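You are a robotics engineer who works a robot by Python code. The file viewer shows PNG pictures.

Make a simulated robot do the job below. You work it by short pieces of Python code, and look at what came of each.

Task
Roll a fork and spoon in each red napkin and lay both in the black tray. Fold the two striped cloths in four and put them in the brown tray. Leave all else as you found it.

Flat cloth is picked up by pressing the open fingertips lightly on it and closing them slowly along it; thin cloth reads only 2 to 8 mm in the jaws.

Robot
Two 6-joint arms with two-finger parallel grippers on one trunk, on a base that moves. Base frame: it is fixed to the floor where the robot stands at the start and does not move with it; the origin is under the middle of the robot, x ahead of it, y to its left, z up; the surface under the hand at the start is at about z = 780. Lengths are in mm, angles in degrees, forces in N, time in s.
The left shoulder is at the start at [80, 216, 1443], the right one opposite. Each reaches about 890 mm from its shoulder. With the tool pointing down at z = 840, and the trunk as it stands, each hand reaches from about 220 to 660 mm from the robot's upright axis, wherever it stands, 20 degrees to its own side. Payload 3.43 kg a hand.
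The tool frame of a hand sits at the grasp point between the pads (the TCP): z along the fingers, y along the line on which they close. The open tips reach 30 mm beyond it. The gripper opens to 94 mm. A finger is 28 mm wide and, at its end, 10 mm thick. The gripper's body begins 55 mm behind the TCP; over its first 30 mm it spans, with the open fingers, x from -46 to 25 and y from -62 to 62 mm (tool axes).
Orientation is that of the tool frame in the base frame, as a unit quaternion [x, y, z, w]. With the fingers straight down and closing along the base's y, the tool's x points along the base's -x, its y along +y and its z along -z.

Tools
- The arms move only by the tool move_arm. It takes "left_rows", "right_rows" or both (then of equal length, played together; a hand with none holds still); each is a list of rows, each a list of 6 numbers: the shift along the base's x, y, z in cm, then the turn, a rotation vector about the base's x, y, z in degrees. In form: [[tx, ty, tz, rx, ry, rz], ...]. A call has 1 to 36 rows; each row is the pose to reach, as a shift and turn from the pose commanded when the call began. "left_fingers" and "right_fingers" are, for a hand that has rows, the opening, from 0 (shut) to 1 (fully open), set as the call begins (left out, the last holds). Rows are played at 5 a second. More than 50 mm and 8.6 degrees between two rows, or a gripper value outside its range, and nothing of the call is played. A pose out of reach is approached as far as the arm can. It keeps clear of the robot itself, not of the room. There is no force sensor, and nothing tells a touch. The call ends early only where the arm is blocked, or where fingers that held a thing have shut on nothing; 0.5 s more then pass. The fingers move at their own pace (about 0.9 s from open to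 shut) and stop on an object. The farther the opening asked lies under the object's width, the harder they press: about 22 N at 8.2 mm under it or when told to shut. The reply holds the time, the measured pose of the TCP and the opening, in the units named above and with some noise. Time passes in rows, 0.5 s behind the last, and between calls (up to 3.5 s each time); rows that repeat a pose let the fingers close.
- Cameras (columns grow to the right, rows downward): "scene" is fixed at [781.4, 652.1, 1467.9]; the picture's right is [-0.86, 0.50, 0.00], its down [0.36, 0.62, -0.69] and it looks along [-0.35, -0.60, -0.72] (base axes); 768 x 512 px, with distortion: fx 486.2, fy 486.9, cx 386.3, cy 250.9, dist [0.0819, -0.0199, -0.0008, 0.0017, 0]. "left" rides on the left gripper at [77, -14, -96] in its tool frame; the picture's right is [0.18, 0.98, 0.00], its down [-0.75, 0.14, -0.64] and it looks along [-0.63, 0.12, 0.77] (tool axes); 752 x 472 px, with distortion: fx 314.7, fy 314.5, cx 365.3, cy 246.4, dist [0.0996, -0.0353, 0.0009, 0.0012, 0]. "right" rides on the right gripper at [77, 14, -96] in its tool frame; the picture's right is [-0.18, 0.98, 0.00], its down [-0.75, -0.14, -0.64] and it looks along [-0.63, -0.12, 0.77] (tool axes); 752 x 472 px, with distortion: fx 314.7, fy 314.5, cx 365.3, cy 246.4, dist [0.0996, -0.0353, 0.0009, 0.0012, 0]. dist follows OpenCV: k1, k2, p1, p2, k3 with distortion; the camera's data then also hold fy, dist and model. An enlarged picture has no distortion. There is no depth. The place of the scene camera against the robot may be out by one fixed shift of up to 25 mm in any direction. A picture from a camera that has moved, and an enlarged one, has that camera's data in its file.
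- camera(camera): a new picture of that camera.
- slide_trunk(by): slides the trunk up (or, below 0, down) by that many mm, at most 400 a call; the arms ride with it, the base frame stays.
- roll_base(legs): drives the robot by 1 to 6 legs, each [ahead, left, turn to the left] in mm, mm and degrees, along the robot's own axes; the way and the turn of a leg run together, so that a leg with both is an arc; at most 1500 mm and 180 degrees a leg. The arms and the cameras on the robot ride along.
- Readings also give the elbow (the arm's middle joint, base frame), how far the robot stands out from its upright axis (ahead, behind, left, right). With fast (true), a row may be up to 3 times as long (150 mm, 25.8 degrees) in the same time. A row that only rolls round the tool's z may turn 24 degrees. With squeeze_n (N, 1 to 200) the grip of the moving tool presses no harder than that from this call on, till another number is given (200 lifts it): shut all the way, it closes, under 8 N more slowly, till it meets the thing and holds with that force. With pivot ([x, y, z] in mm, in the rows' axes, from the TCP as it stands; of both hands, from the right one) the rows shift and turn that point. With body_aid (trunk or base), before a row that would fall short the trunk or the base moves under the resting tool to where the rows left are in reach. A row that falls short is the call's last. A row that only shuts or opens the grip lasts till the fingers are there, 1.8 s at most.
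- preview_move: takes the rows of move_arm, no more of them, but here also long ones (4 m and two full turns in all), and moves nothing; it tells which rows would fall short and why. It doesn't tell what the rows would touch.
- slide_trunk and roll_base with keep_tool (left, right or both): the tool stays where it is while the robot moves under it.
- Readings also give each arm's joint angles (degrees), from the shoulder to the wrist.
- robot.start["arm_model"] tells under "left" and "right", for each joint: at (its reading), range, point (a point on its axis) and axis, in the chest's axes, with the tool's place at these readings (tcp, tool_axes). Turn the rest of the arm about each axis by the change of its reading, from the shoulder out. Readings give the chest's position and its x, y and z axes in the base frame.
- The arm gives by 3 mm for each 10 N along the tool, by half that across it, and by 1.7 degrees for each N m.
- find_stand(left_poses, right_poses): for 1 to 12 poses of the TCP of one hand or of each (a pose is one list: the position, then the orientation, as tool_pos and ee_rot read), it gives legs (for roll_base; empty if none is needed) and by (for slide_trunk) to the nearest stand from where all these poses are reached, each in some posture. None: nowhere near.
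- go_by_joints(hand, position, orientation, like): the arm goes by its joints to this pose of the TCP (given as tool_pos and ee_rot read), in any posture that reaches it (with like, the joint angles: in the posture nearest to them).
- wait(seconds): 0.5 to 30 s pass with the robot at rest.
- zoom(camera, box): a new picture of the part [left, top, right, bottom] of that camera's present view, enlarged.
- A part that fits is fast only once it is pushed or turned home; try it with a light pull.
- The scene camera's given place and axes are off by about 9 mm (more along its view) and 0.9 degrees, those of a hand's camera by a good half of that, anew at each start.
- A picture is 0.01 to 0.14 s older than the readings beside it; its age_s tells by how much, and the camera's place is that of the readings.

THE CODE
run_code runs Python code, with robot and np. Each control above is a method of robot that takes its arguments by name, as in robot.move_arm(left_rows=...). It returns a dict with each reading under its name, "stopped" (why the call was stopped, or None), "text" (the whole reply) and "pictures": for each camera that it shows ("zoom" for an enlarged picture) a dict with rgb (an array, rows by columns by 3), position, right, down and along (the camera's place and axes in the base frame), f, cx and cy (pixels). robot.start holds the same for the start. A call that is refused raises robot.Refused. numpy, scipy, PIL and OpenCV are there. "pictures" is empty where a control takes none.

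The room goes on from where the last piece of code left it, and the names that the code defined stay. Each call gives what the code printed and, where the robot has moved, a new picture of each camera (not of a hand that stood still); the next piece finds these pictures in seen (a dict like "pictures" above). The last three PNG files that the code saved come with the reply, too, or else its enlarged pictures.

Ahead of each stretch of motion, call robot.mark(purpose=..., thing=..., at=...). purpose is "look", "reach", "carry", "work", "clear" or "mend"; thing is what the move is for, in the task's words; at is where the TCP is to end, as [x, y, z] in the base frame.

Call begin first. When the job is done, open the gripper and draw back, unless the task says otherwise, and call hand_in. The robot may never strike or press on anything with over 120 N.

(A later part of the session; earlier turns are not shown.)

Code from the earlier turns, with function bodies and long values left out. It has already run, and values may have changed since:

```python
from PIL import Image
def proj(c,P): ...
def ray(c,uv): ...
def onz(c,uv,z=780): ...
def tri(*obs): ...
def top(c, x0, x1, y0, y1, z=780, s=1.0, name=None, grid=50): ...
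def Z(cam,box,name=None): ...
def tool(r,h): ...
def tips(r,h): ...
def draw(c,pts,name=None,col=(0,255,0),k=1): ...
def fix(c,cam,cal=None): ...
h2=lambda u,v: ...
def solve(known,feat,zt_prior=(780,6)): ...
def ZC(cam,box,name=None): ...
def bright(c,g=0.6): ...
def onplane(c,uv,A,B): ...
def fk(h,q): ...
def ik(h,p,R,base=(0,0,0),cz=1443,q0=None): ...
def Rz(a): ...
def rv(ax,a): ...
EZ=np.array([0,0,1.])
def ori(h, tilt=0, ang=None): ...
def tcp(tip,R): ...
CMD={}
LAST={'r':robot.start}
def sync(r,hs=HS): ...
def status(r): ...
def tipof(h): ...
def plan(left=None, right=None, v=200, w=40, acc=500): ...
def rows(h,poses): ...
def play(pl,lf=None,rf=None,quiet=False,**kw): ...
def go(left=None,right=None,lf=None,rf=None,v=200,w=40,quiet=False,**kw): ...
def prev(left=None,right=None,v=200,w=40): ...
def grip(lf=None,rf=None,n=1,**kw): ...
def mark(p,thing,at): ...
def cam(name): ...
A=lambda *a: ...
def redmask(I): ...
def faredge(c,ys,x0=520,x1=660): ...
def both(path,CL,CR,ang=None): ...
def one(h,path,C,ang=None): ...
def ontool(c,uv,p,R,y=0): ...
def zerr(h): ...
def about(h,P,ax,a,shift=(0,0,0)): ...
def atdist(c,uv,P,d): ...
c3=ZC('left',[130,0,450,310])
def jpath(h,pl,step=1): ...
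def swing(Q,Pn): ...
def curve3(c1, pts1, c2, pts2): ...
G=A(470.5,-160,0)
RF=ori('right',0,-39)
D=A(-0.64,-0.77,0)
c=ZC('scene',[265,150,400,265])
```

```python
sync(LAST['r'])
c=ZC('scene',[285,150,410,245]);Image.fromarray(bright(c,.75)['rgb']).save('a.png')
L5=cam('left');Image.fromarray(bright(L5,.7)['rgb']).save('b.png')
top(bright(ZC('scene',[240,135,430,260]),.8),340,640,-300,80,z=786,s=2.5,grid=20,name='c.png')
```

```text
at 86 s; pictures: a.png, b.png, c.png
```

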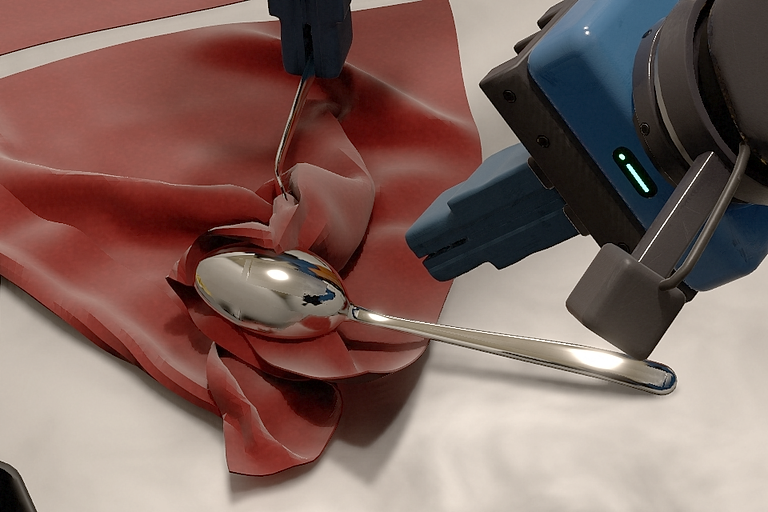

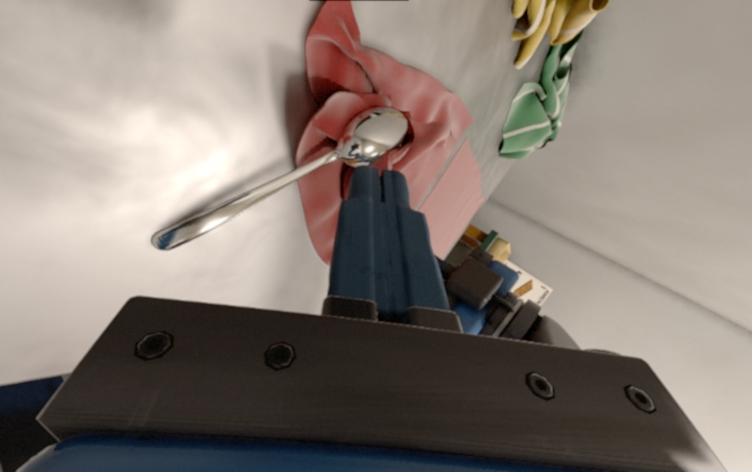

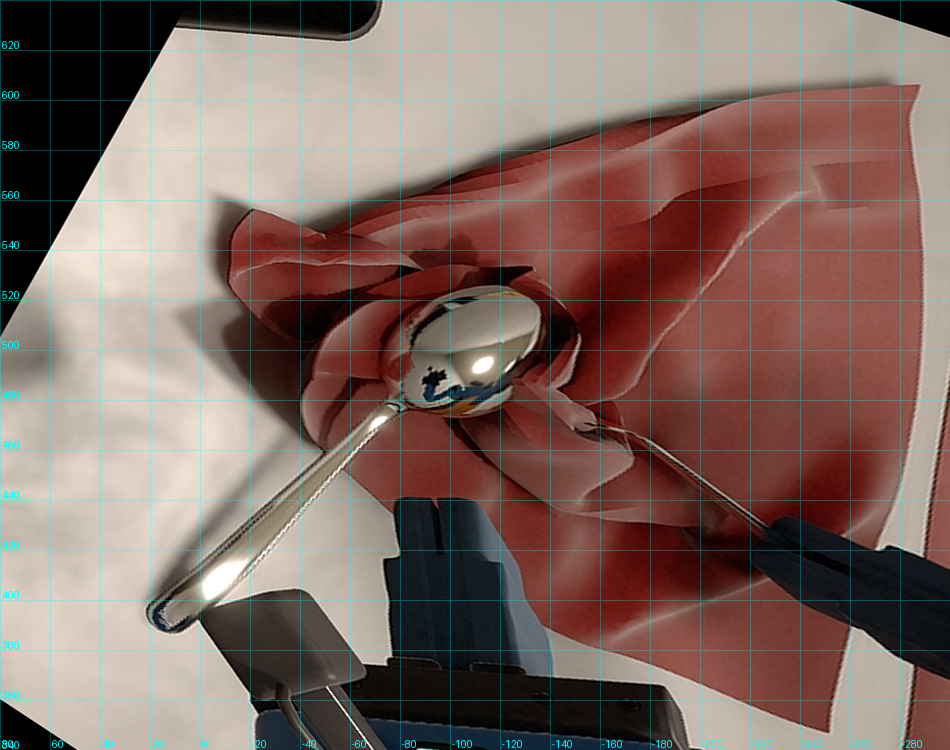

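```python
mark('mend','first red napkin',[537,-18,812])
W=[(A(505,0,872),ori('left',14,-25)),(A(537,-18,825),ori('left',0,-10)),(A(537,-18,783),None)]
prev(left=W,v=[150,120,60])
go(left=W,lf=62,v=[150,120,60])
c=ZC('scene',[275,150,410,260]);Image.fromarray(bright(c,.8)['rgb']).save('a.png')
```

```text
15 rows: every row is in reach
t=89.6 stop=None base=[4.0, -107.0, -0.2] cz=1379
 left tip=[537.  -17.8 782.6] gap=61.8 err=[ 0.   0.1 -0.4] 0.2deg q=[-15  19   0  72   0 -91 -85]
 right tip=[ 426.4 -213.2  803.3] gap=1.9 err=[0.2 0.5 0.3] 0.2deg q=[ -18    1    0   99    0 -100  -33]
at 90 s; pictures: scene, left, a.png
```

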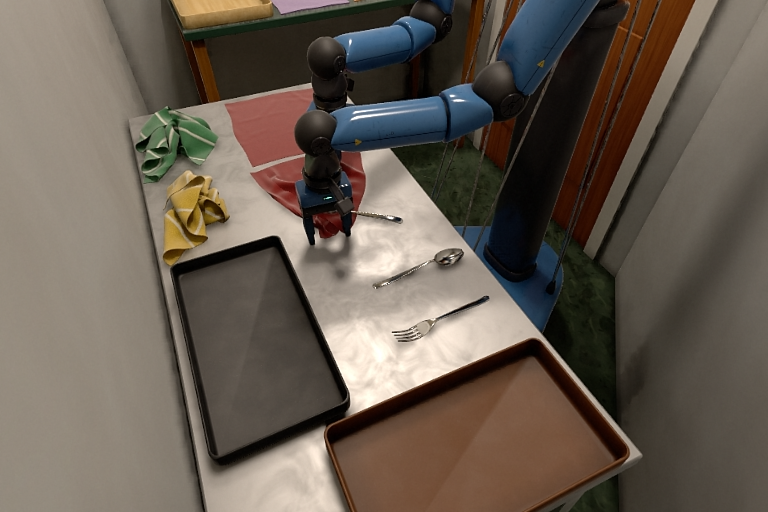

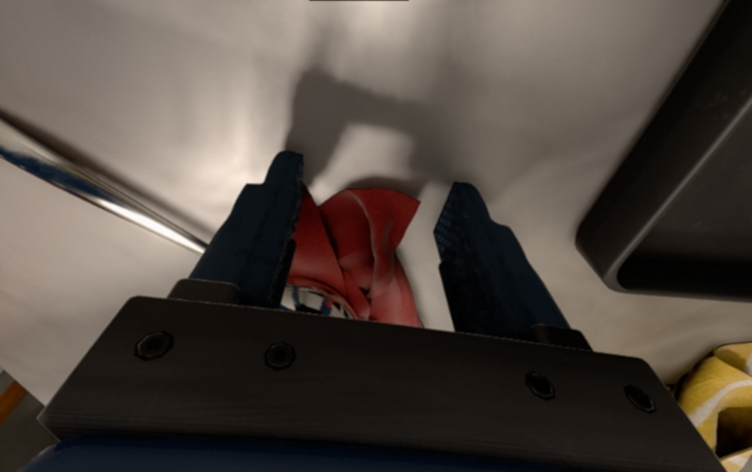

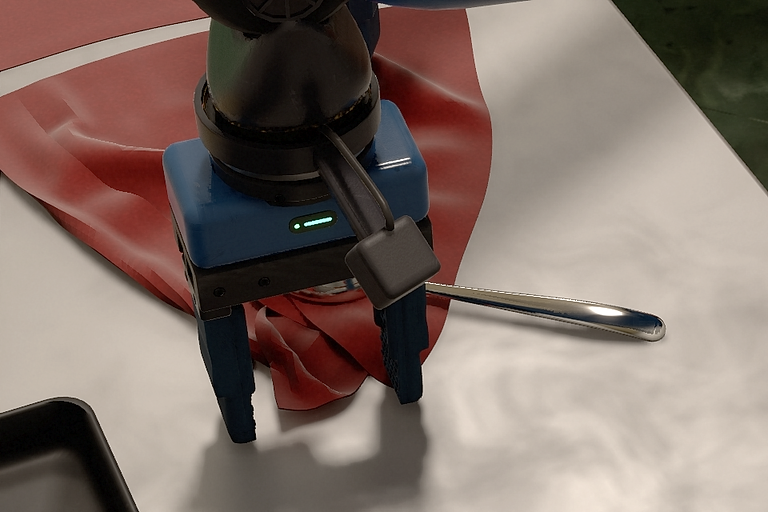

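```python
mark('mend','first red napkin',[585,40,835])
grip(lf=0)
def ferr(h): return np.array(LAST['r'][h+'_tool_pos'])-CMD[h][0]
t0=tipof('left')
for d in (40,62):
    go(left=[(t0-d*D+[0,0,18],None)],v=35)
    if np.linalg.norm(ferr('left'))>1.3: break
c=ZC('scene',[265,150,410,275]);Image.fromarray(bright(c,.8)['rgb']).save('a.png')
```

```text
t=91.8 stop=None base=[4.0, -107.0, -0.2] cz=1379
 left tip=[537.  -17.9 783.1] gap=2.2 err=[0.  0.  0.1] 0.2deg q=[-15  19   0  72   0 -91 -85]
 right tip=[ 426.5 -213.3  803.2] gap=1.9 err=[0.3 0.4 0.2] 0.2deg q=[ -18    1    0   99    0 -100  -33]
t=94.1 stop=None base=[4.0, -107.0, -0.2] cz=1379
 left tip=[562.   11.7 800.9] gap=2.2 err=[-0.5 -1.1 -0.1] 0.3deg q=[-11  22   0  70   0 -93 -89]
 right tip=[ 427.  -212.9  803. ] gap=1.9 err=[0.7 0.6 0. ] 0.5deg q=[ -18    1    0   99    0 -100  -33]
t=95.5 stop=None base=[4.0, -107.0, -0.2] cz=1379
 left tip=[575.2  27.5 800.1] gap=2.2 err=[-1.3 -2.  -0.9] 0.5deg q=[ -9  24   0  67   0 -92 -91]
 right tip=[ 427.5 -211.9  803.2] gap=1.9 err=[1.1 1.6 0.2] 0.8deg q=[ -18    1    0   99    0 -100  -34]
at 96 s; pictures: scene, left, a.png
```

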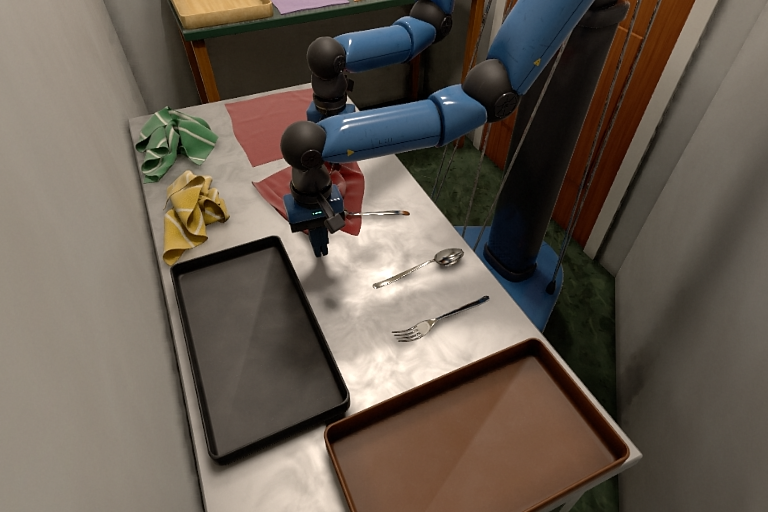

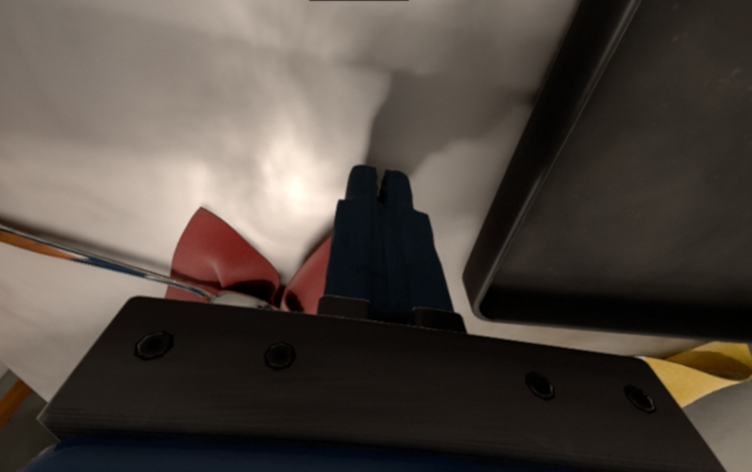

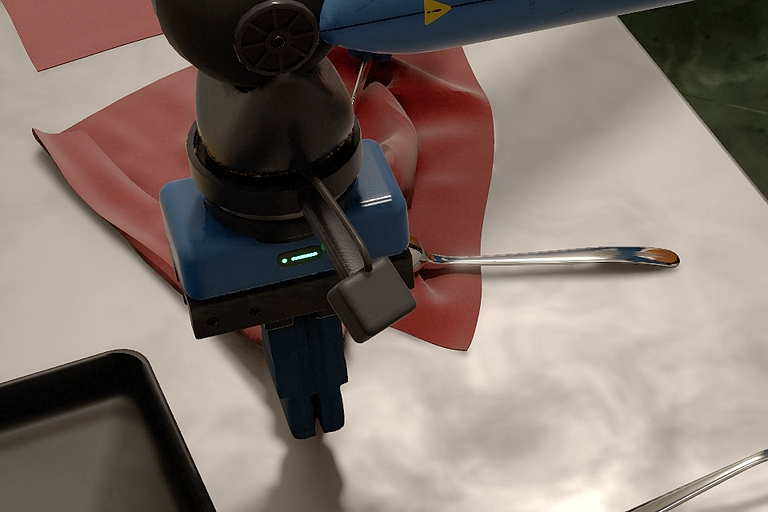

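```python
mark('mend','first red napkin',[628,-62,865])
S_=A(508,-98,0)
def arc(a,r,z): return S_+A(r*np.cos(np.radians(a)),r*np.sin(np.radians(a)),z)
W=[(arc(48,130,816),ori('left',0,-22)),(arc(32,124,830),ori('left',0,-36)),(arc(17,122,835),ori('left',0,-48))]
prev(left=W,v=60)
go(left=W,v=60)
c=ZC('scene',[280,155,400,245]);Image.fromarray(bright(c,.8)['rgb']).save('a.png')
```

```text
12 rows: every row is in reach
t=98.4 stop=None base=[4.0, -107.0, -0.2] cz=1379
 left tip=[624.8 -62.3 834.6] gap=2.2 err=[ 0.1  0.1 -0.4] 0.1deg q=[ -17   38    0   50    0  -88 -121]
 right tip=[ 426.4 -213.9  802.8] gap=1.9 err=[ 0.2 -0.2 -0.2] 0.2deg q=[ -18    1    0   99    0 -100  -33]
at 98 s; pictures: scene, left, a.png
```

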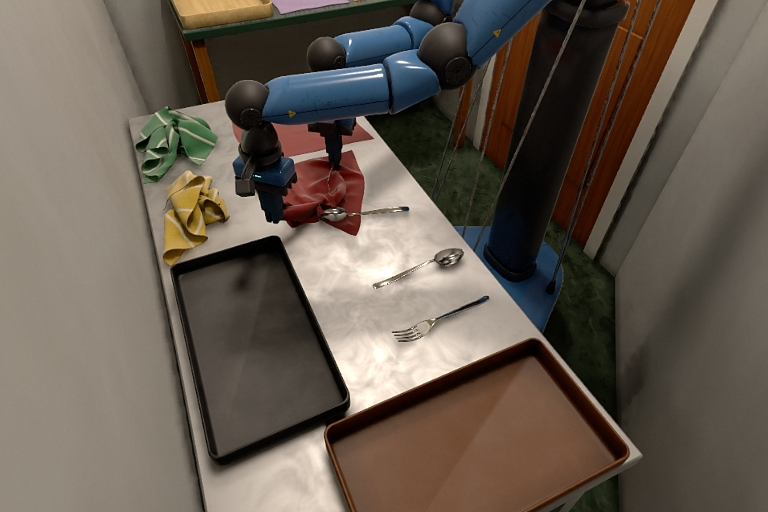

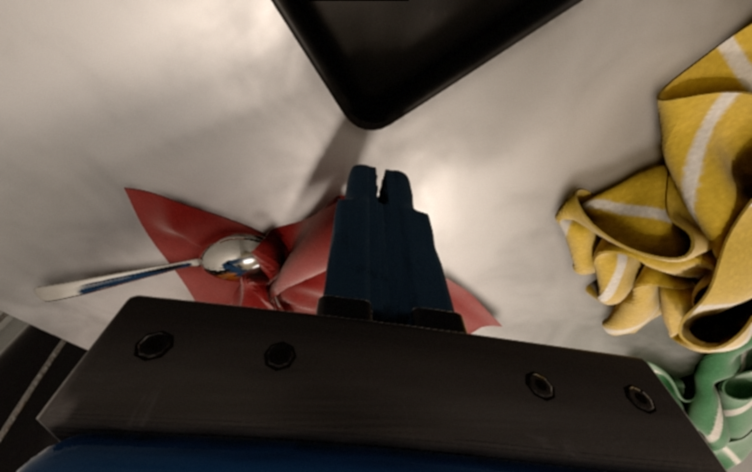

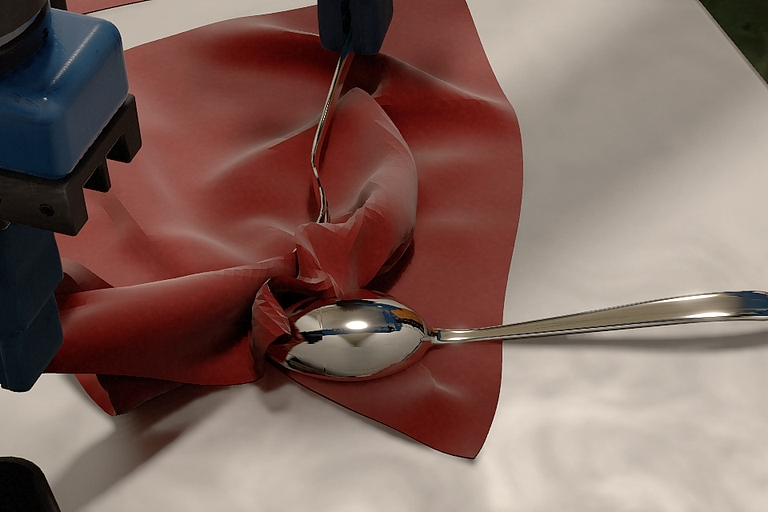

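```python
c=ZC('scene',[308,180,362,226]);Image.fromarray(bright(c,.7)['rgb']).save('a.png')
c3=ZC('left',[190,205,350,312]);Image.fromarray(bright(c3,.65)['rgb']).save('b.png')
```

```text
at 98 s; pictures: a.png, b.png
```

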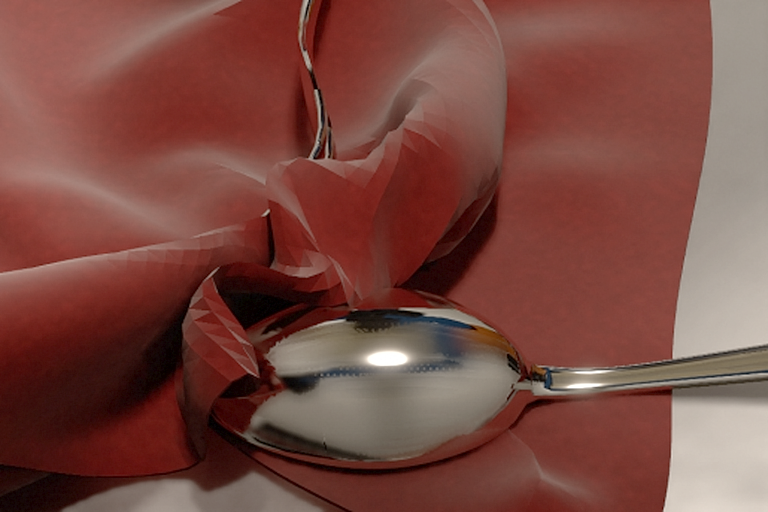

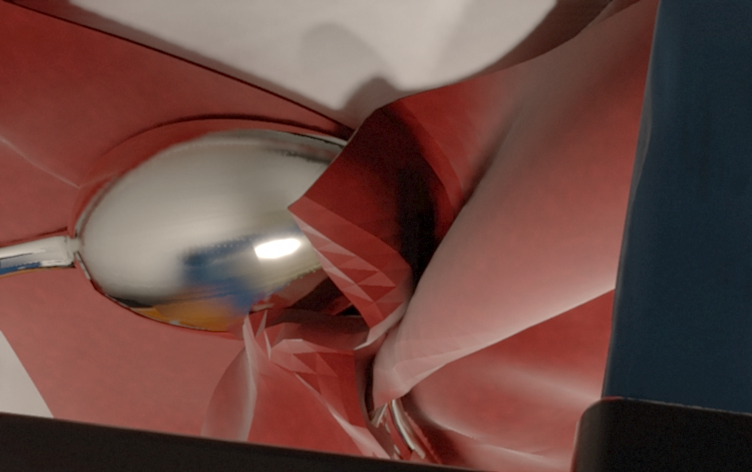

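```python
mark('mend','fork on the first red napkin',[390,-242,838])
tl=tipof('left');tr=tipof('right');D=(tr-tl);D[2]=0;D/=np.linalg.norm(D);RF=ori('right',0,-52)
for dist in (280,292,302):
    t=tl+D*dist;t[2]=810
    go(right=[(t,RF)],v=30,quiet=True)
    print(dist,np.round(ferr('left'),1),np.round(ferr('right'),1),LAST['r']['left_finger_gap'],LAST['r']['right_finger_gap'])
    if np.linalg.norm(ferr('left'))>4: break
c=ZC('scene',[280,150,400,240]);Image.fromarray(bright(c,.75)['rgb']).save('a.png')
```

```text
280 [-0.4  0.  -0.1] [0.2 0.2 0.7] 2.2 1.9
292 [0.2 0.3 0.3] [-0.1 -0.3  0.2] 2.2 1.9
302 [-0.1  0.2 -0.1] [-0.2 -0.7  0.4] 2.2 1.9
at 102 s; pictures: scene, right, a.png
```

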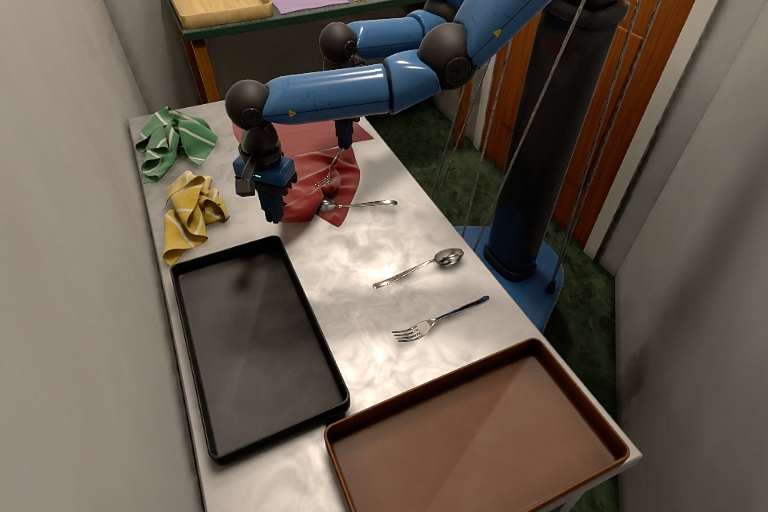

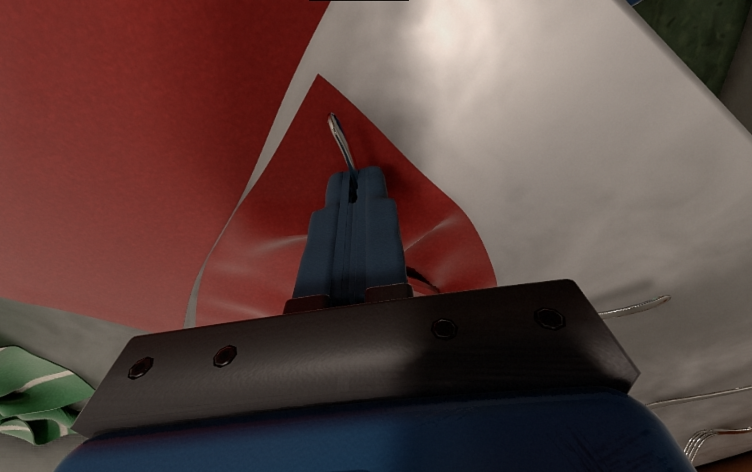

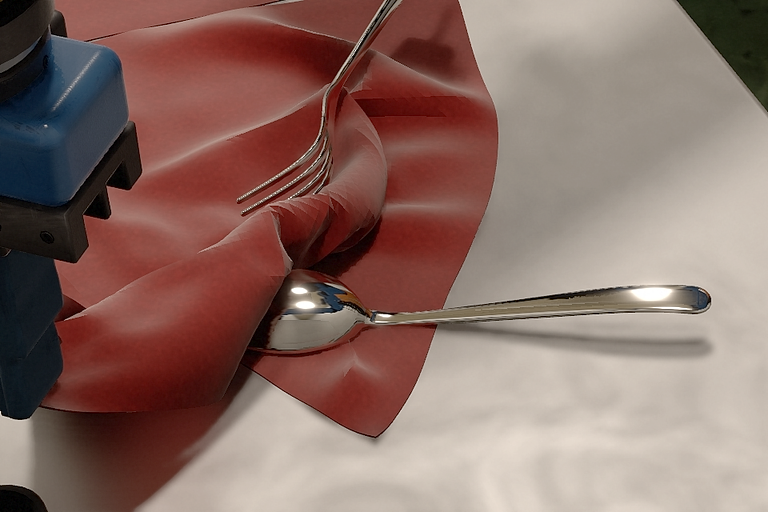

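```python
CB=A(482.4,-454,781)
mark('carry','fork onto the second red napkin',[450,-510,830])
t=tipof('right')
go(right=[(t+D*22+[0,0,14],None),(t+D*30+[0,0,45],None)],v=50)
c=ZC('scene',[280,125,410,240]);Image.fromarray(bright(c,.75)['rgb']).save('a.png')
```

```text
t=104.5 stop=None base=[4.0, -107.0, -0.2] cz=1379
 left tip=[624.8 -62.2 834.9] gap=2.2 err=[ 0.   0.2 -0.1] 0.3deg q=[ -17   38    0   50    0  -88 -121]
 right tip=[ 360.9 -264.   855.1] gap=1.9 err=[ 0.3 -0.4  0.1] 0.3deg q=[ -12   -9    0  120    0 -110  -26]
at 105 s; pictures: scene, right, a.png
```

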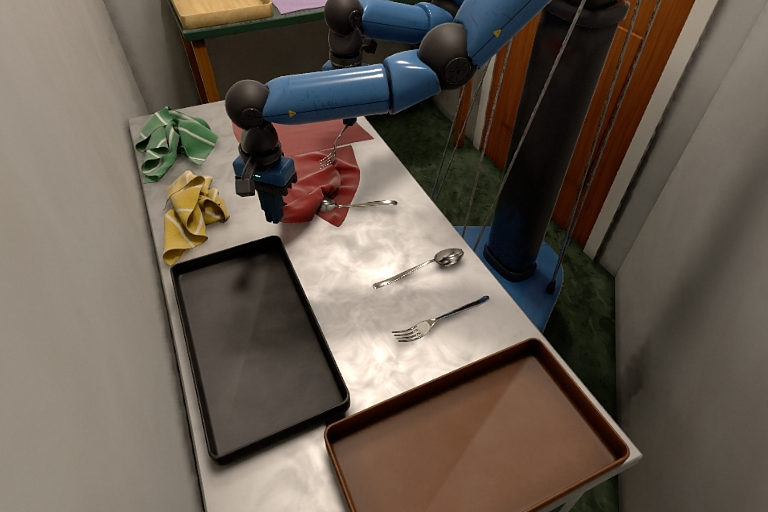

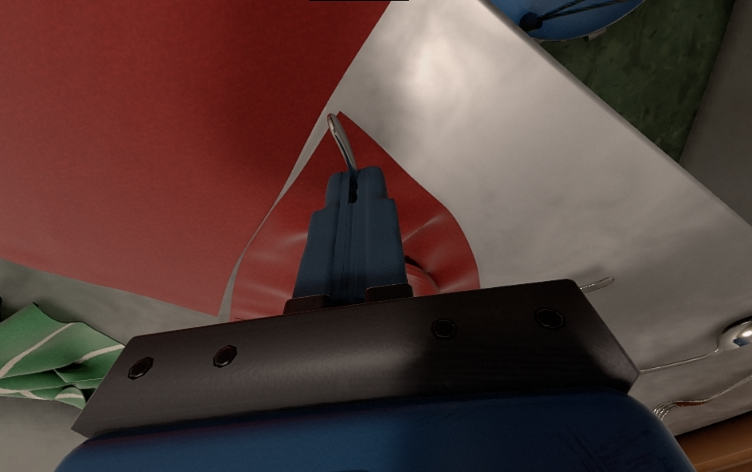

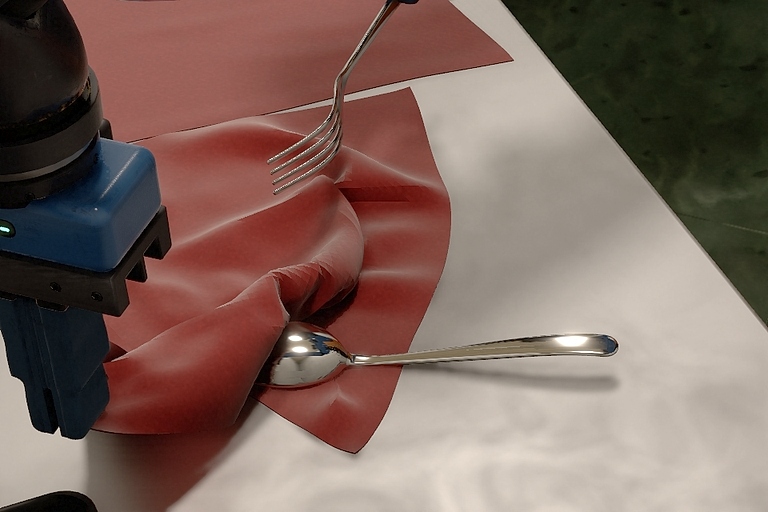

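```python
p,R=CMD['right'];Pg=tipof('right')+[0,0,4]
for uv,d in (((271,177),155),((339,80),75)):
    for P in atdist(c,uv,Pg,d): print(P,np.round(R.inv().apply(P-Pg),1))
R5=cam('right');print(ontool(R5,[(331,115),(345,150)],p,R,2))
print(onz(R5,[(530,20)],235),onz(R5,[(490,5),(540,42),(600,33),(645,3)],200))
```

```text
[ 481.9 -169.1  839.5] [-1.537e+02 -1.000e-01  1.950e+01]
[ 427.4 -313.5  728.3] [-21.9 -80.3 130.7]
[ 420.7 -221.5  843.5] [-73.3  -3.7  15.5]
[ 392.3 -288.2  795.5] [ -9.8 -38.8  63.5]
(array([[ 318.9, -293.8,  901.5],
       [ 329.2, -285.7,  892. ]]), array([[ 51.5,   2. , -16.5],
       [ 38.4,   2. ,  -7. ]]))
[[217.2  17.2 235. ]] [[230.  -54.4 200. ]
 [231.2  78.  200. ]
 [169.5 173.  200. ]
 [100.7 206.8 200. ]]
at 105 s; pictures: none, as the robot has not moved
```

```python
uB=Rz(-5.3).apply([1,0,0]);vB=Rz(-5.3).apply([0,1,0])
RP=ori('right',52,-5.3)*rv([0,1,0],-6)
T=CB-58*vB-7*uB
mark('carry','fork onto the second red napkin',tcp(T+14*EZ,RP))
W=[(A(410,-400,858),ori('right',22,-26)),(T+[0,5,50],RP),(T+14*EZ,RP)]
prev(right=W,v=[200,200,60])
go(right=W,v=[200,200,60])
grip(rf=14)
mark('clear','fork on the second red napkin',T+[-50,0,90])
go(right=[(T+14*EZ-RP.apply([0,0,32]),None),(A(430,-440,860),ori('right',15,-10))],v=[110,180])
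c=ZC('scene',[215,80,400,203]);Image.fromarray(bright(c,.75)['rgb']).save('a.png')
```

```text
15 rows: every row is in reach
t=108.0 stop=None base=[4.0, -107.0, -0.2] cz=1379
 left tip=[624.5 -62.1 835.1] gap=2.2 err=[-0.3  0.3  0.1] 0.3deg q=[ -17   38    0   50    0  -88 -121]
 right tip=[ 470.5 -511.4  796.6] gap=2.2 err=[ 0.2 -0.4  1.3] 1.0deg q=[  44  -10    0   93   48  -52 -151]
t=108.7 stop=None base=[4.0, -107.0, -0.2] cz=1379
 left tip=[624.7 -62.2 835. ] gap=2.2 err=[-0.1  0.2  0. ] 0.3deg q=[ -17   38    0   50    0  -88 -121]
 right tip=[ 470.  -511.2  795.3] gap=13.9 err=[-0.1 -0.1  0.2] 0.2deg q=[  44  -10    0   93   47  -52 -151]
t=109.7 stop=None base=[3.9, -107.0, -0.2] cz=1379
 left tip=[624.4 -62.  835.3] gap=2.2 err=[-0.4  0.4  0.3] 0.3deg q=[ -17   38    0   50    0  -88 -121]
 right tip=[ 445.7 -511.   816.1] gap=14.2 err=[ -0.3 -73.2 -54.4] 37.7deg q=[  47  -14    0  100   45  -56 -150]
at 110 s; pictures: scene, right, a.png
```

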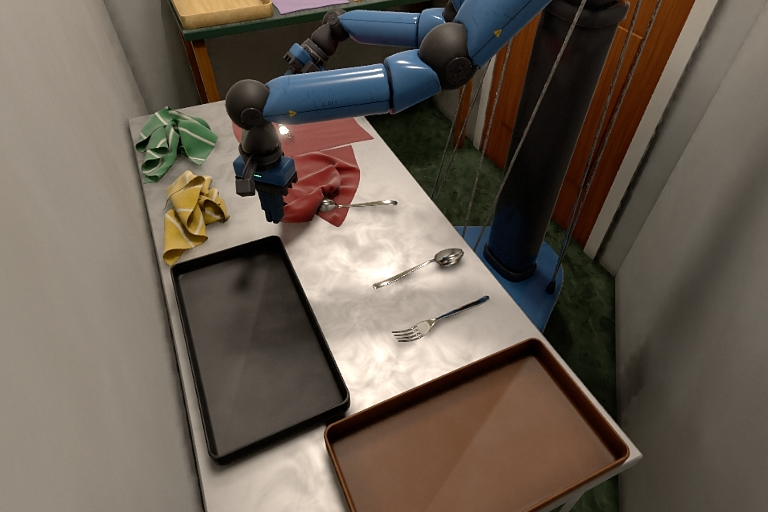

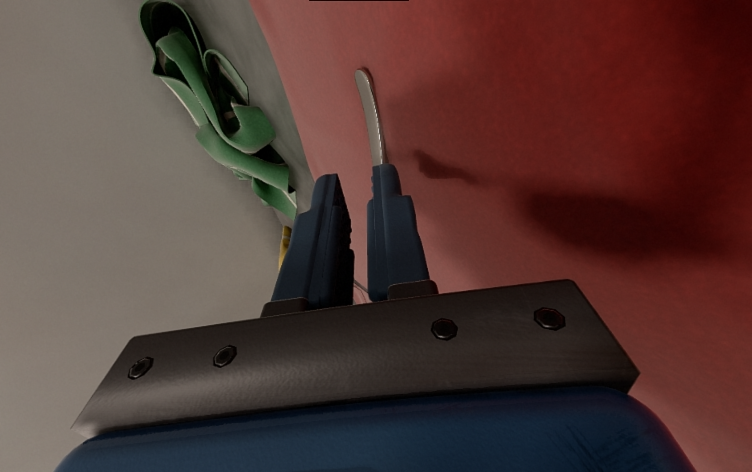

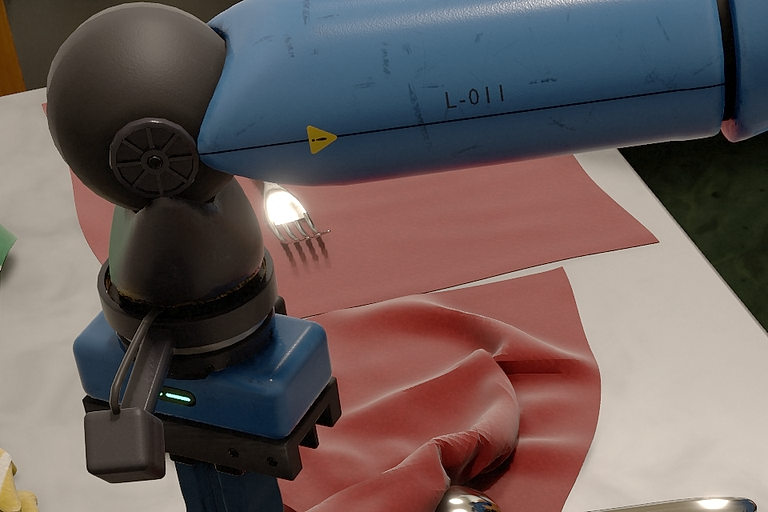

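```python
print(LAST['r']['text'])
```

```text
time_s: 109.7
left_tool_pos: [624.3, -61.9, 865.3]
left_ee_rot: [0.933, 0.359, 0.001, 0.002]
left_finger_gap: 2.2
left_joint angles: [-17.1, 38.1, 0.0, 50.3, 0.1, -88.2, -120.8]
left_elbow: [322.0, 31.0, 1116.0]
right_tool_pos: [422.1, -511.9, 834.6]
right_ee_rot: [-0.62, 0.651, -0.289, 0.328]
right_finger_gap: 14.2
right_joint angles: [46.7, -13.7, 0.0, 100.2, 45.4, -56.4, -149.7]
right_elbow: [46.0, -289.0, 1018.0]
right hand out of reach, approached as far as the arm can: row 3 (row 3: the arm would meet the robot's body; short by 9.0 mm and 0.0 degrees)
right joints allow a turn about the tool's z of: [320.0, -20.0]
trunk travel left (down, up): [-710.0, 130.0]
robot x, y, heading: [3.9, -107.0, -0.2]
stands out: [700.0, 330.0, 340.0, 510.0]
chest position: [-0.3, -109.4, 1378.6]
chest axes: [[1.0, -0.001, 0.0002], [0.001, 1.0, -0.0003], [-0.0002, 0.0003, 1.0]]
at 110 s; pictures: none, as the robot has not moved
```

```python
sync(LAST['r'],['right'])
def check(pl):
    N=len(next(iter(pl.values())));ix=np.unique(np.round(np.linspace(0,N-1,min(N,36))).astype(int))
    t=robot.preview_move(**{h+'_rows':rows(h,[pl[h][i] for i in ix]) for h in pl})['text']
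    return ('every row is in reach' in t),t
def play(pl,lf=None,rf=None,quiet=False,**kw):
    N=len(next(iter(pl.values())));k=int(np.ceil(N/36));step=int(np.ceil(N/k))
    for a in range(0,N,step):
        args=dict(kw)
        for h in pl: args[h+'_rows']=rows(h,pl[h][a:a+step])
        if a==0:
            if lf is not None: args['left_fingers']=lf/94.
            if rf is not None: args['right_fingers']=rf/94.
        r=robot.move_arm(**args)
        if r['stopped'] or 'short by' in r['text']:
            print('STOPPED',[l for l in r['text'].split('\n') if 'short by' in l or 'stopped' in l]);sync(r);status(r);raise RuntimeError('stopped')
        for h in pl: CMD[h]=pl[h][a:a+step][-1]
    LAST['r']=r
    if not quiet: status(r)
    return r
def go(left=None,right=None,lf=None,rf=None,v=200,w=40,quiet=False,force=False,**kw):
    pl=plan(left,right,v,w)
    if not force:
        ok,t=check(pl)
        if not ok: print(t);raise RuntimeError('not in reach; nothing moved')
    return play(pl,lf,rf,quiet,**kw)
mark('mend','first red napkin',[600,-20,820])
go(left=[(A(612,-40,818),ori('left',0,-30)),(A(598,-15,792),ori('left',0,-15))],right=[(A(470,-470,850),ori('right',32,-5)),(A(500,-400,862),ori('right',12,-5))],v=[150,150])
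grip(lf=26)
mark('mend','spoon on the first red napkin',[430,-20,880])
go(left=[(A(598,-5,835),None),(A(500,10,862),ori('left',0,30)),(A(425,-20,852),ori('left',0,68))],right=[(A(530,-345,860),ori('right',4,-5)),(A(565,-300,850),ori('right',0,-5)),(A(575,-285,842),None)],rf=30,v=[120,200,160])
c=ZC('scene',[235,125,430,255]);Image.fromarray(bright(c,.75)['rgb']).save('a.png')
```

```text
t=111.5 stop=None base=[4.0, -107.0, -0.2] cz=1379
 left tip=[598.3 -15.3 791.5] gap=2.2 err=[ 0.2 -0.2 -0.5] 0.3deg q=[-13  31   0  55   0 -86 -92]
 right tip=[ 500.9 -400.2  861.4] gap=14.2 err=[ 1.  -0.1 -0.5] 0.3deg q=[ 11   5   0 105   1 -98 -96]
t=112.5 stop=None base=[4.0, -107.0, -0.2] cz=1379
 left tip=[598.5 -15.3 792.4] gap=26.2 err=[ 0.4 -0.2  0.4] 0.3deg q=[-13  31   0  55   0 -86 -92]
 right tip=[ 500.9 -400.8  861.5] gap=14.2 err=[ 0.9 -0.7 -0.5] 0.2deg q=[ 11   5   0 105   1 -98 -96]
t=116.0 stop=None base=[4.0, -107.0, -0.2] cz=1379
 left tip=[425.  -20.2 851.5] gap=26.2 err=[-0.1 -0.3 -0.5] 0.3deg q=[ -20    3    0  106    0 -109   -2]
 right tip=[ 576.  -285.1  841.9] gap=30.1 err=[ 1.1  0.  -0.1] 0.2deg q=[  -5   24    0   76    0 -100  -80]
at 116 s; pictures: scene, right, left, a.png
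```

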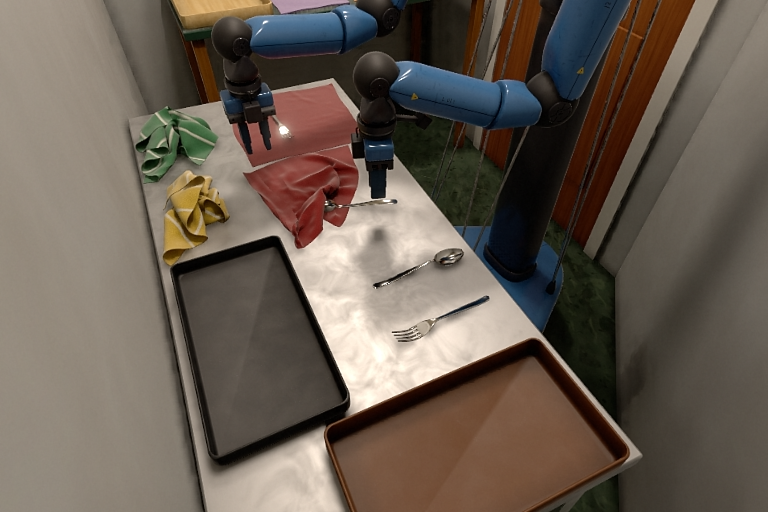

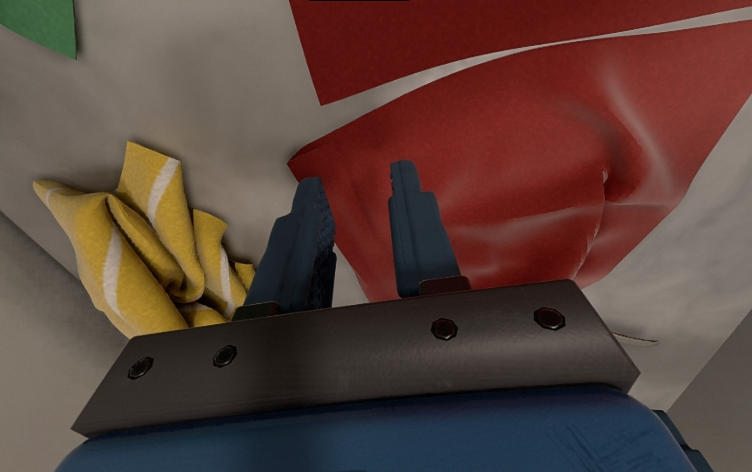

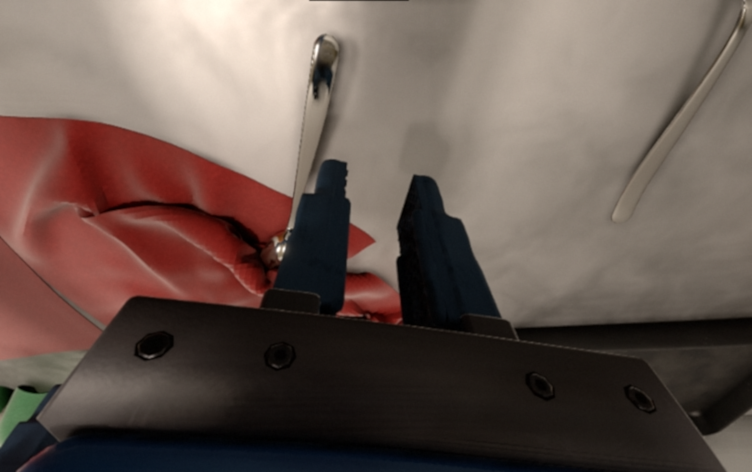

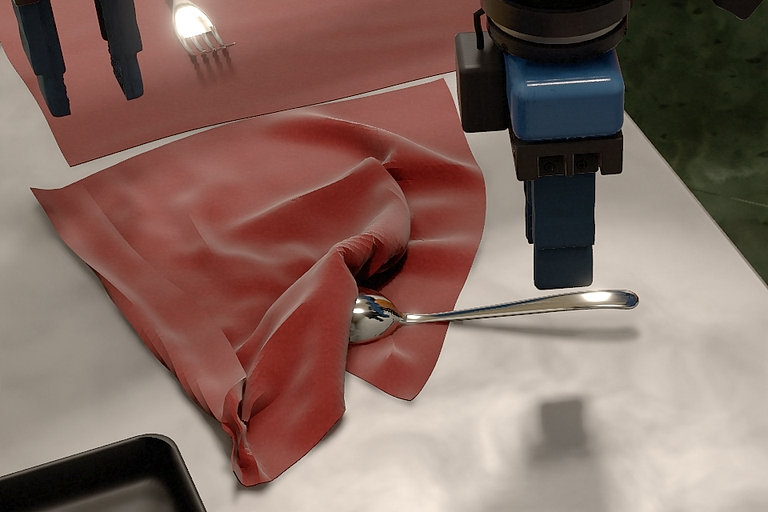

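```python
L6=cam('left');R6=cam('right')
print('end',tri((c,(637,299)),(L6,(326,35))))
curve3(L6,[(322,75),(313,120),(303,165),(295,205)],c,[(637,299),(600,297),(550,303),(500,310),(450,316),(410,319)])
print('corner',tri((c,(30,188)),(R6,(287,163))))
top(bright(R6,.8),480,660,-340,-140,z=784,s=3.5,grid=10,name='a.png')
```

```text
end (array([371.1, -31.3, 795.3]), [np.float64(0.1), np.float64(0.1)])
(322, 75) (array([385.3, -37.1, 797.9]), [np.float64(0.1), np.float64(0.1)])
(313, 120) (array([405.5, -48.8, 794.9]), [np.float64(0.2), np.float64(0.2)])
(303, 165) (array([431.8, -64.6, 788.7]), [np.float64(0.2), np.float64(0.2)])
(295, 205) (array([461.2, -81.2, 783.6]), [np.float64(0.0), np.float64(0.0)])
corner (array([ 621.8, -289.9,  790.6]), [np.float64(0.9), np.float64(0.9)])
at 116 s; pictures: a.png
```

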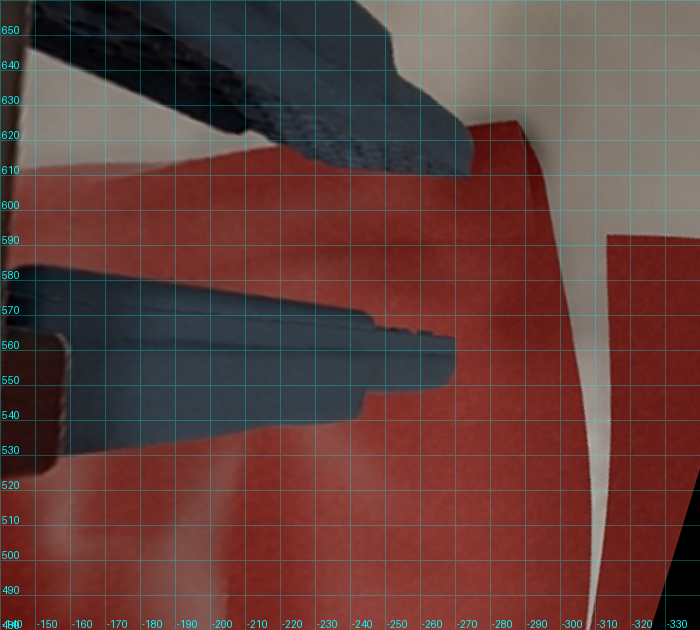

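```python
mark('mend','spoon and first red napkin',[401,-46.5,813])
go(left=[(A(403,-45,820),ori('left',0,61)),(A(401,-46.5,783.5),None)],right=[(A(604,-277,815),ori('right',0,-2)),(A(607,-276,781.3),None)],lf=30,rf=42,v=[120,50])
if zerr('left')<0.8:
    grip(lf=0,rf=0,squeeze_n=25)
c=ZC('scene',[235,125,430,255]);Image.fromarray(bright(c,.75)['rgb']).save('a.png')
```

```text
t=118.2 stop=None base=[4.0, -107.0, -0.2] cz=1379
 left tip=[401.3 -46.3 783.6] gap=30.3 err=[0.2 0.  0.1] 0.4deg q=[-26   0   0  97   0 -97  -3]
 right tip=[ 607.6 -276.4  781.1] gap=42.1 err=[ 0.8 -0.4 -0.2] 0.4deg q=[ -5  31   0  52   0 -84 -83]
t=119.1 stop=None base=[4.0, -107.0, -0.2] cz=1379
 left tip=[401.4 -46.3 783.3] gap=11.2 err=[ 0.3  0.  -0.2] 0.4deg q=[-26   0   0  97   0 -97  -3]
 right tip=[ 607.8 -276.3  781.2] gap=2.7 err=[ 1.  -0.3 -0.1] 0.5deg q=[ -5  31   0  52   0 -84 -83]
at 119 s; pictures: scene, right, left, a.png
```

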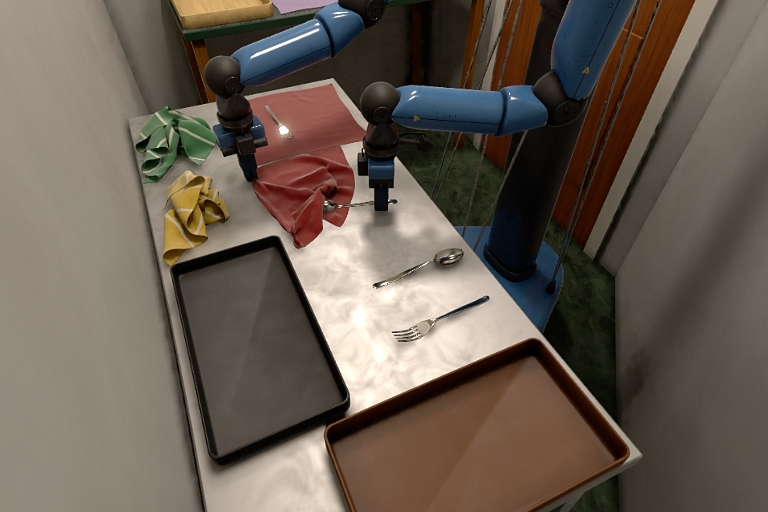

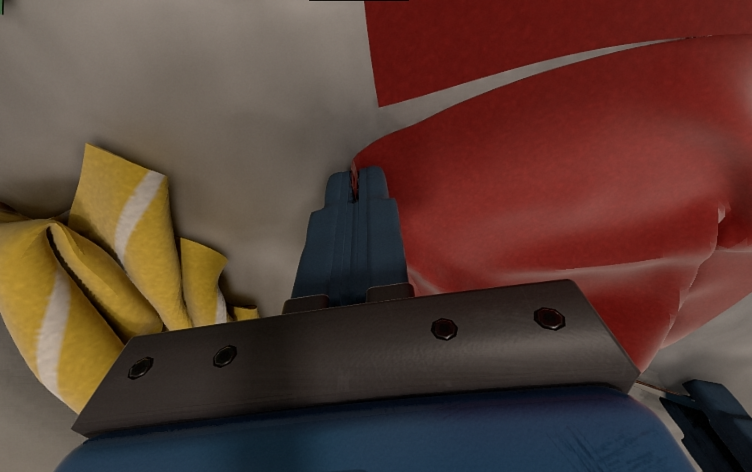

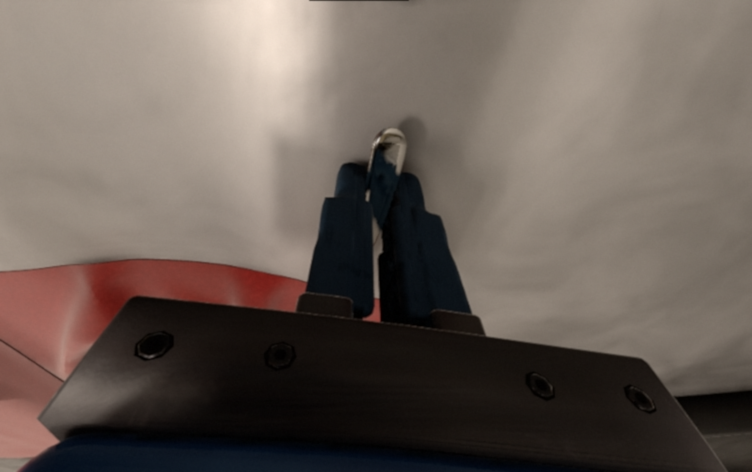

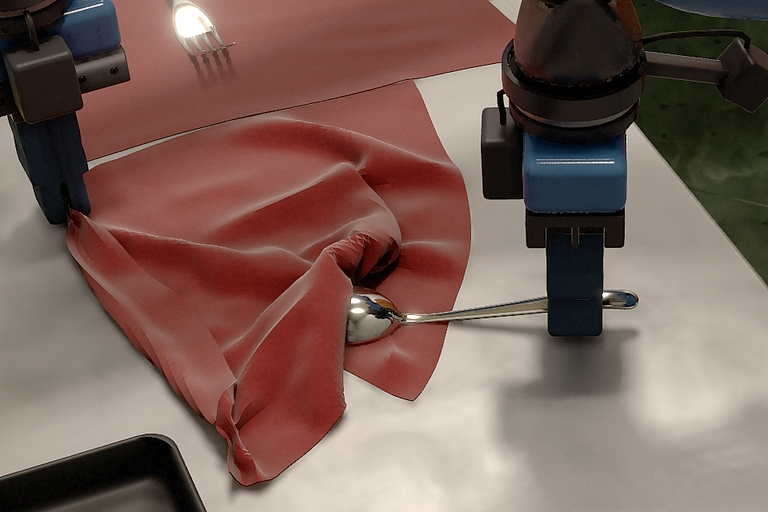

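```python
mark('mend','spoon and first red napkin',[395,60,825])
go(left=[(A(403,-20,794),ori('left',0,46)),(A(412,22,797),ori('left',0,33))],right=[(A(610,-281,795),None),(A(613,-288,802),ori('right',0,12))],v=60,squeeze_n=200)
tr=tipof('right');tl=tipof('left');D=tl-tr;D[2]=0;d0=np.linalg.norm(D);D/=d0;print(d0)
c=ZC('scene',[235,125,430,265]);Image.fromarray(bright(c,.75)['rgb']).save('a.png')
```

```text
t=121.6 stop=None base=[4.0, -107.0, -0.2] cz=1379
 left tip=[412.1  21.7 797. ] gap=11.2 err=[ 0.1 -0.5 -0. ] 0.5deg q=[ -14   -2    0  102    0 -100  -42]
 right tip=[ 613.3 -288.   801.6] gap=2.7 err=[ 0.5  0.  -0.4] 0.3deg q=[ -4  31   0  56   0 -88 -98]
369.4604173656496
at 122 s; pictures: scene, right, left, a.png
```

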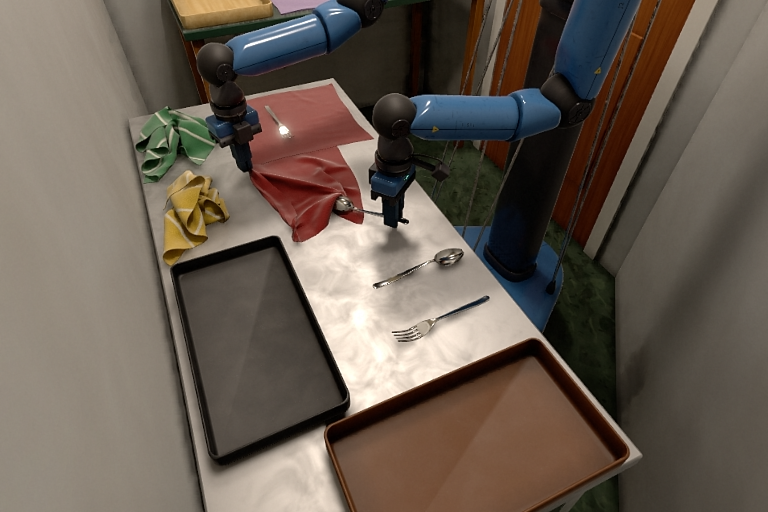

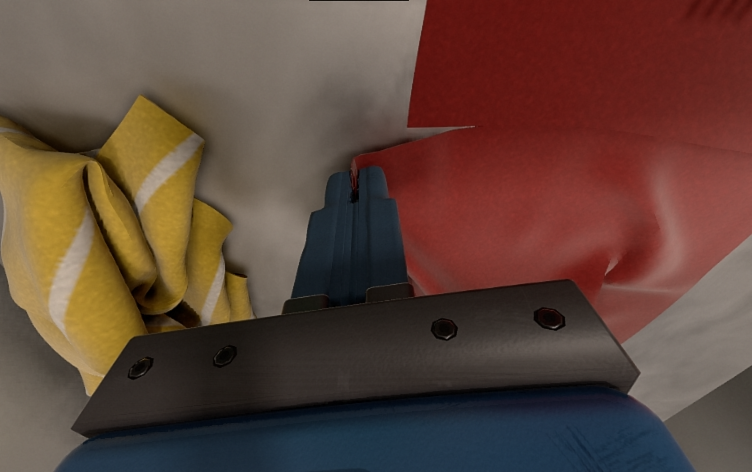

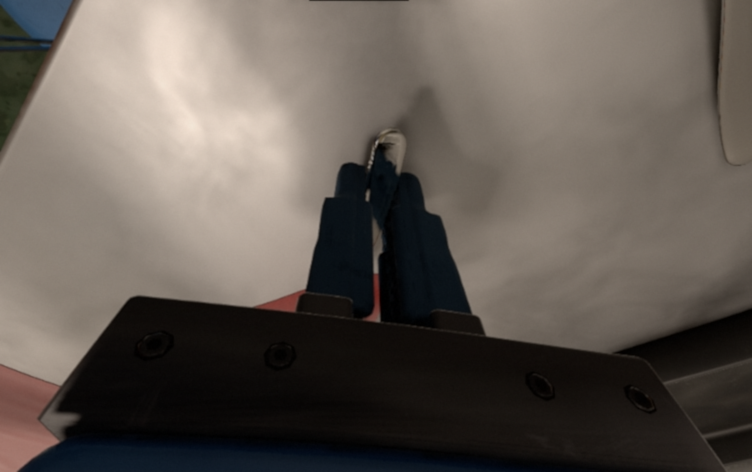

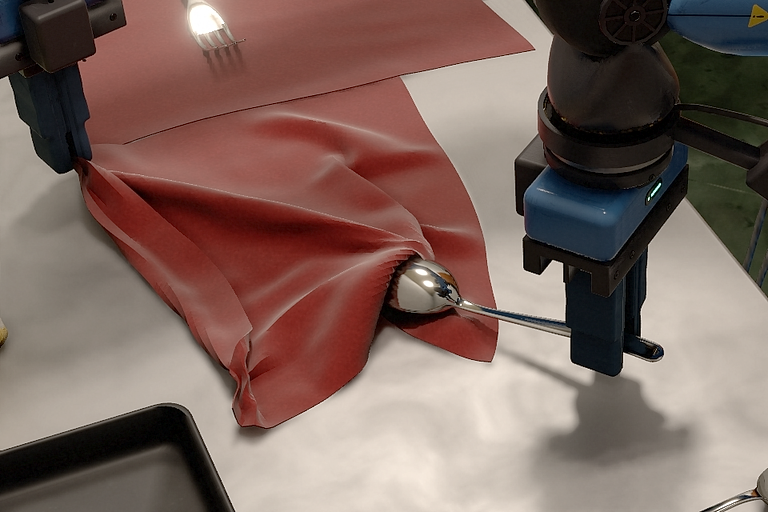

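```python
mark('mend','spoon and first red napkin',[385,65,828])
for d in (20,36,50):
    go(left=[(tl+D*d,None)],v=25,quiet=True)
    e=ferr('left');print(d,np.round(e,1),np.round(ferr('right'),1),LAST['r']['left_finger_gap'],LAST['r']['right_finger_gap'])
    if np.linalg.norm(e)>3.2: break
c=ZC('scene',[235,125,440,265]);Image.fromarray(bright(c,.75)['rgb']).save('a.png')
```

```text
20 [-0.  -0.3 -0.3] [ 1.  -0.1 -0.3] 11.2 2.7
36 [ 0.3 -0.3 -0.5] [ 0.5  0.4 -0.4] 11.2 2.7
50 [ 1.1 -0.8  0.6] [ 0.1  1.  -0.5] 11.2 2.7
at 127 s; pictures: scene, left, a.png
```

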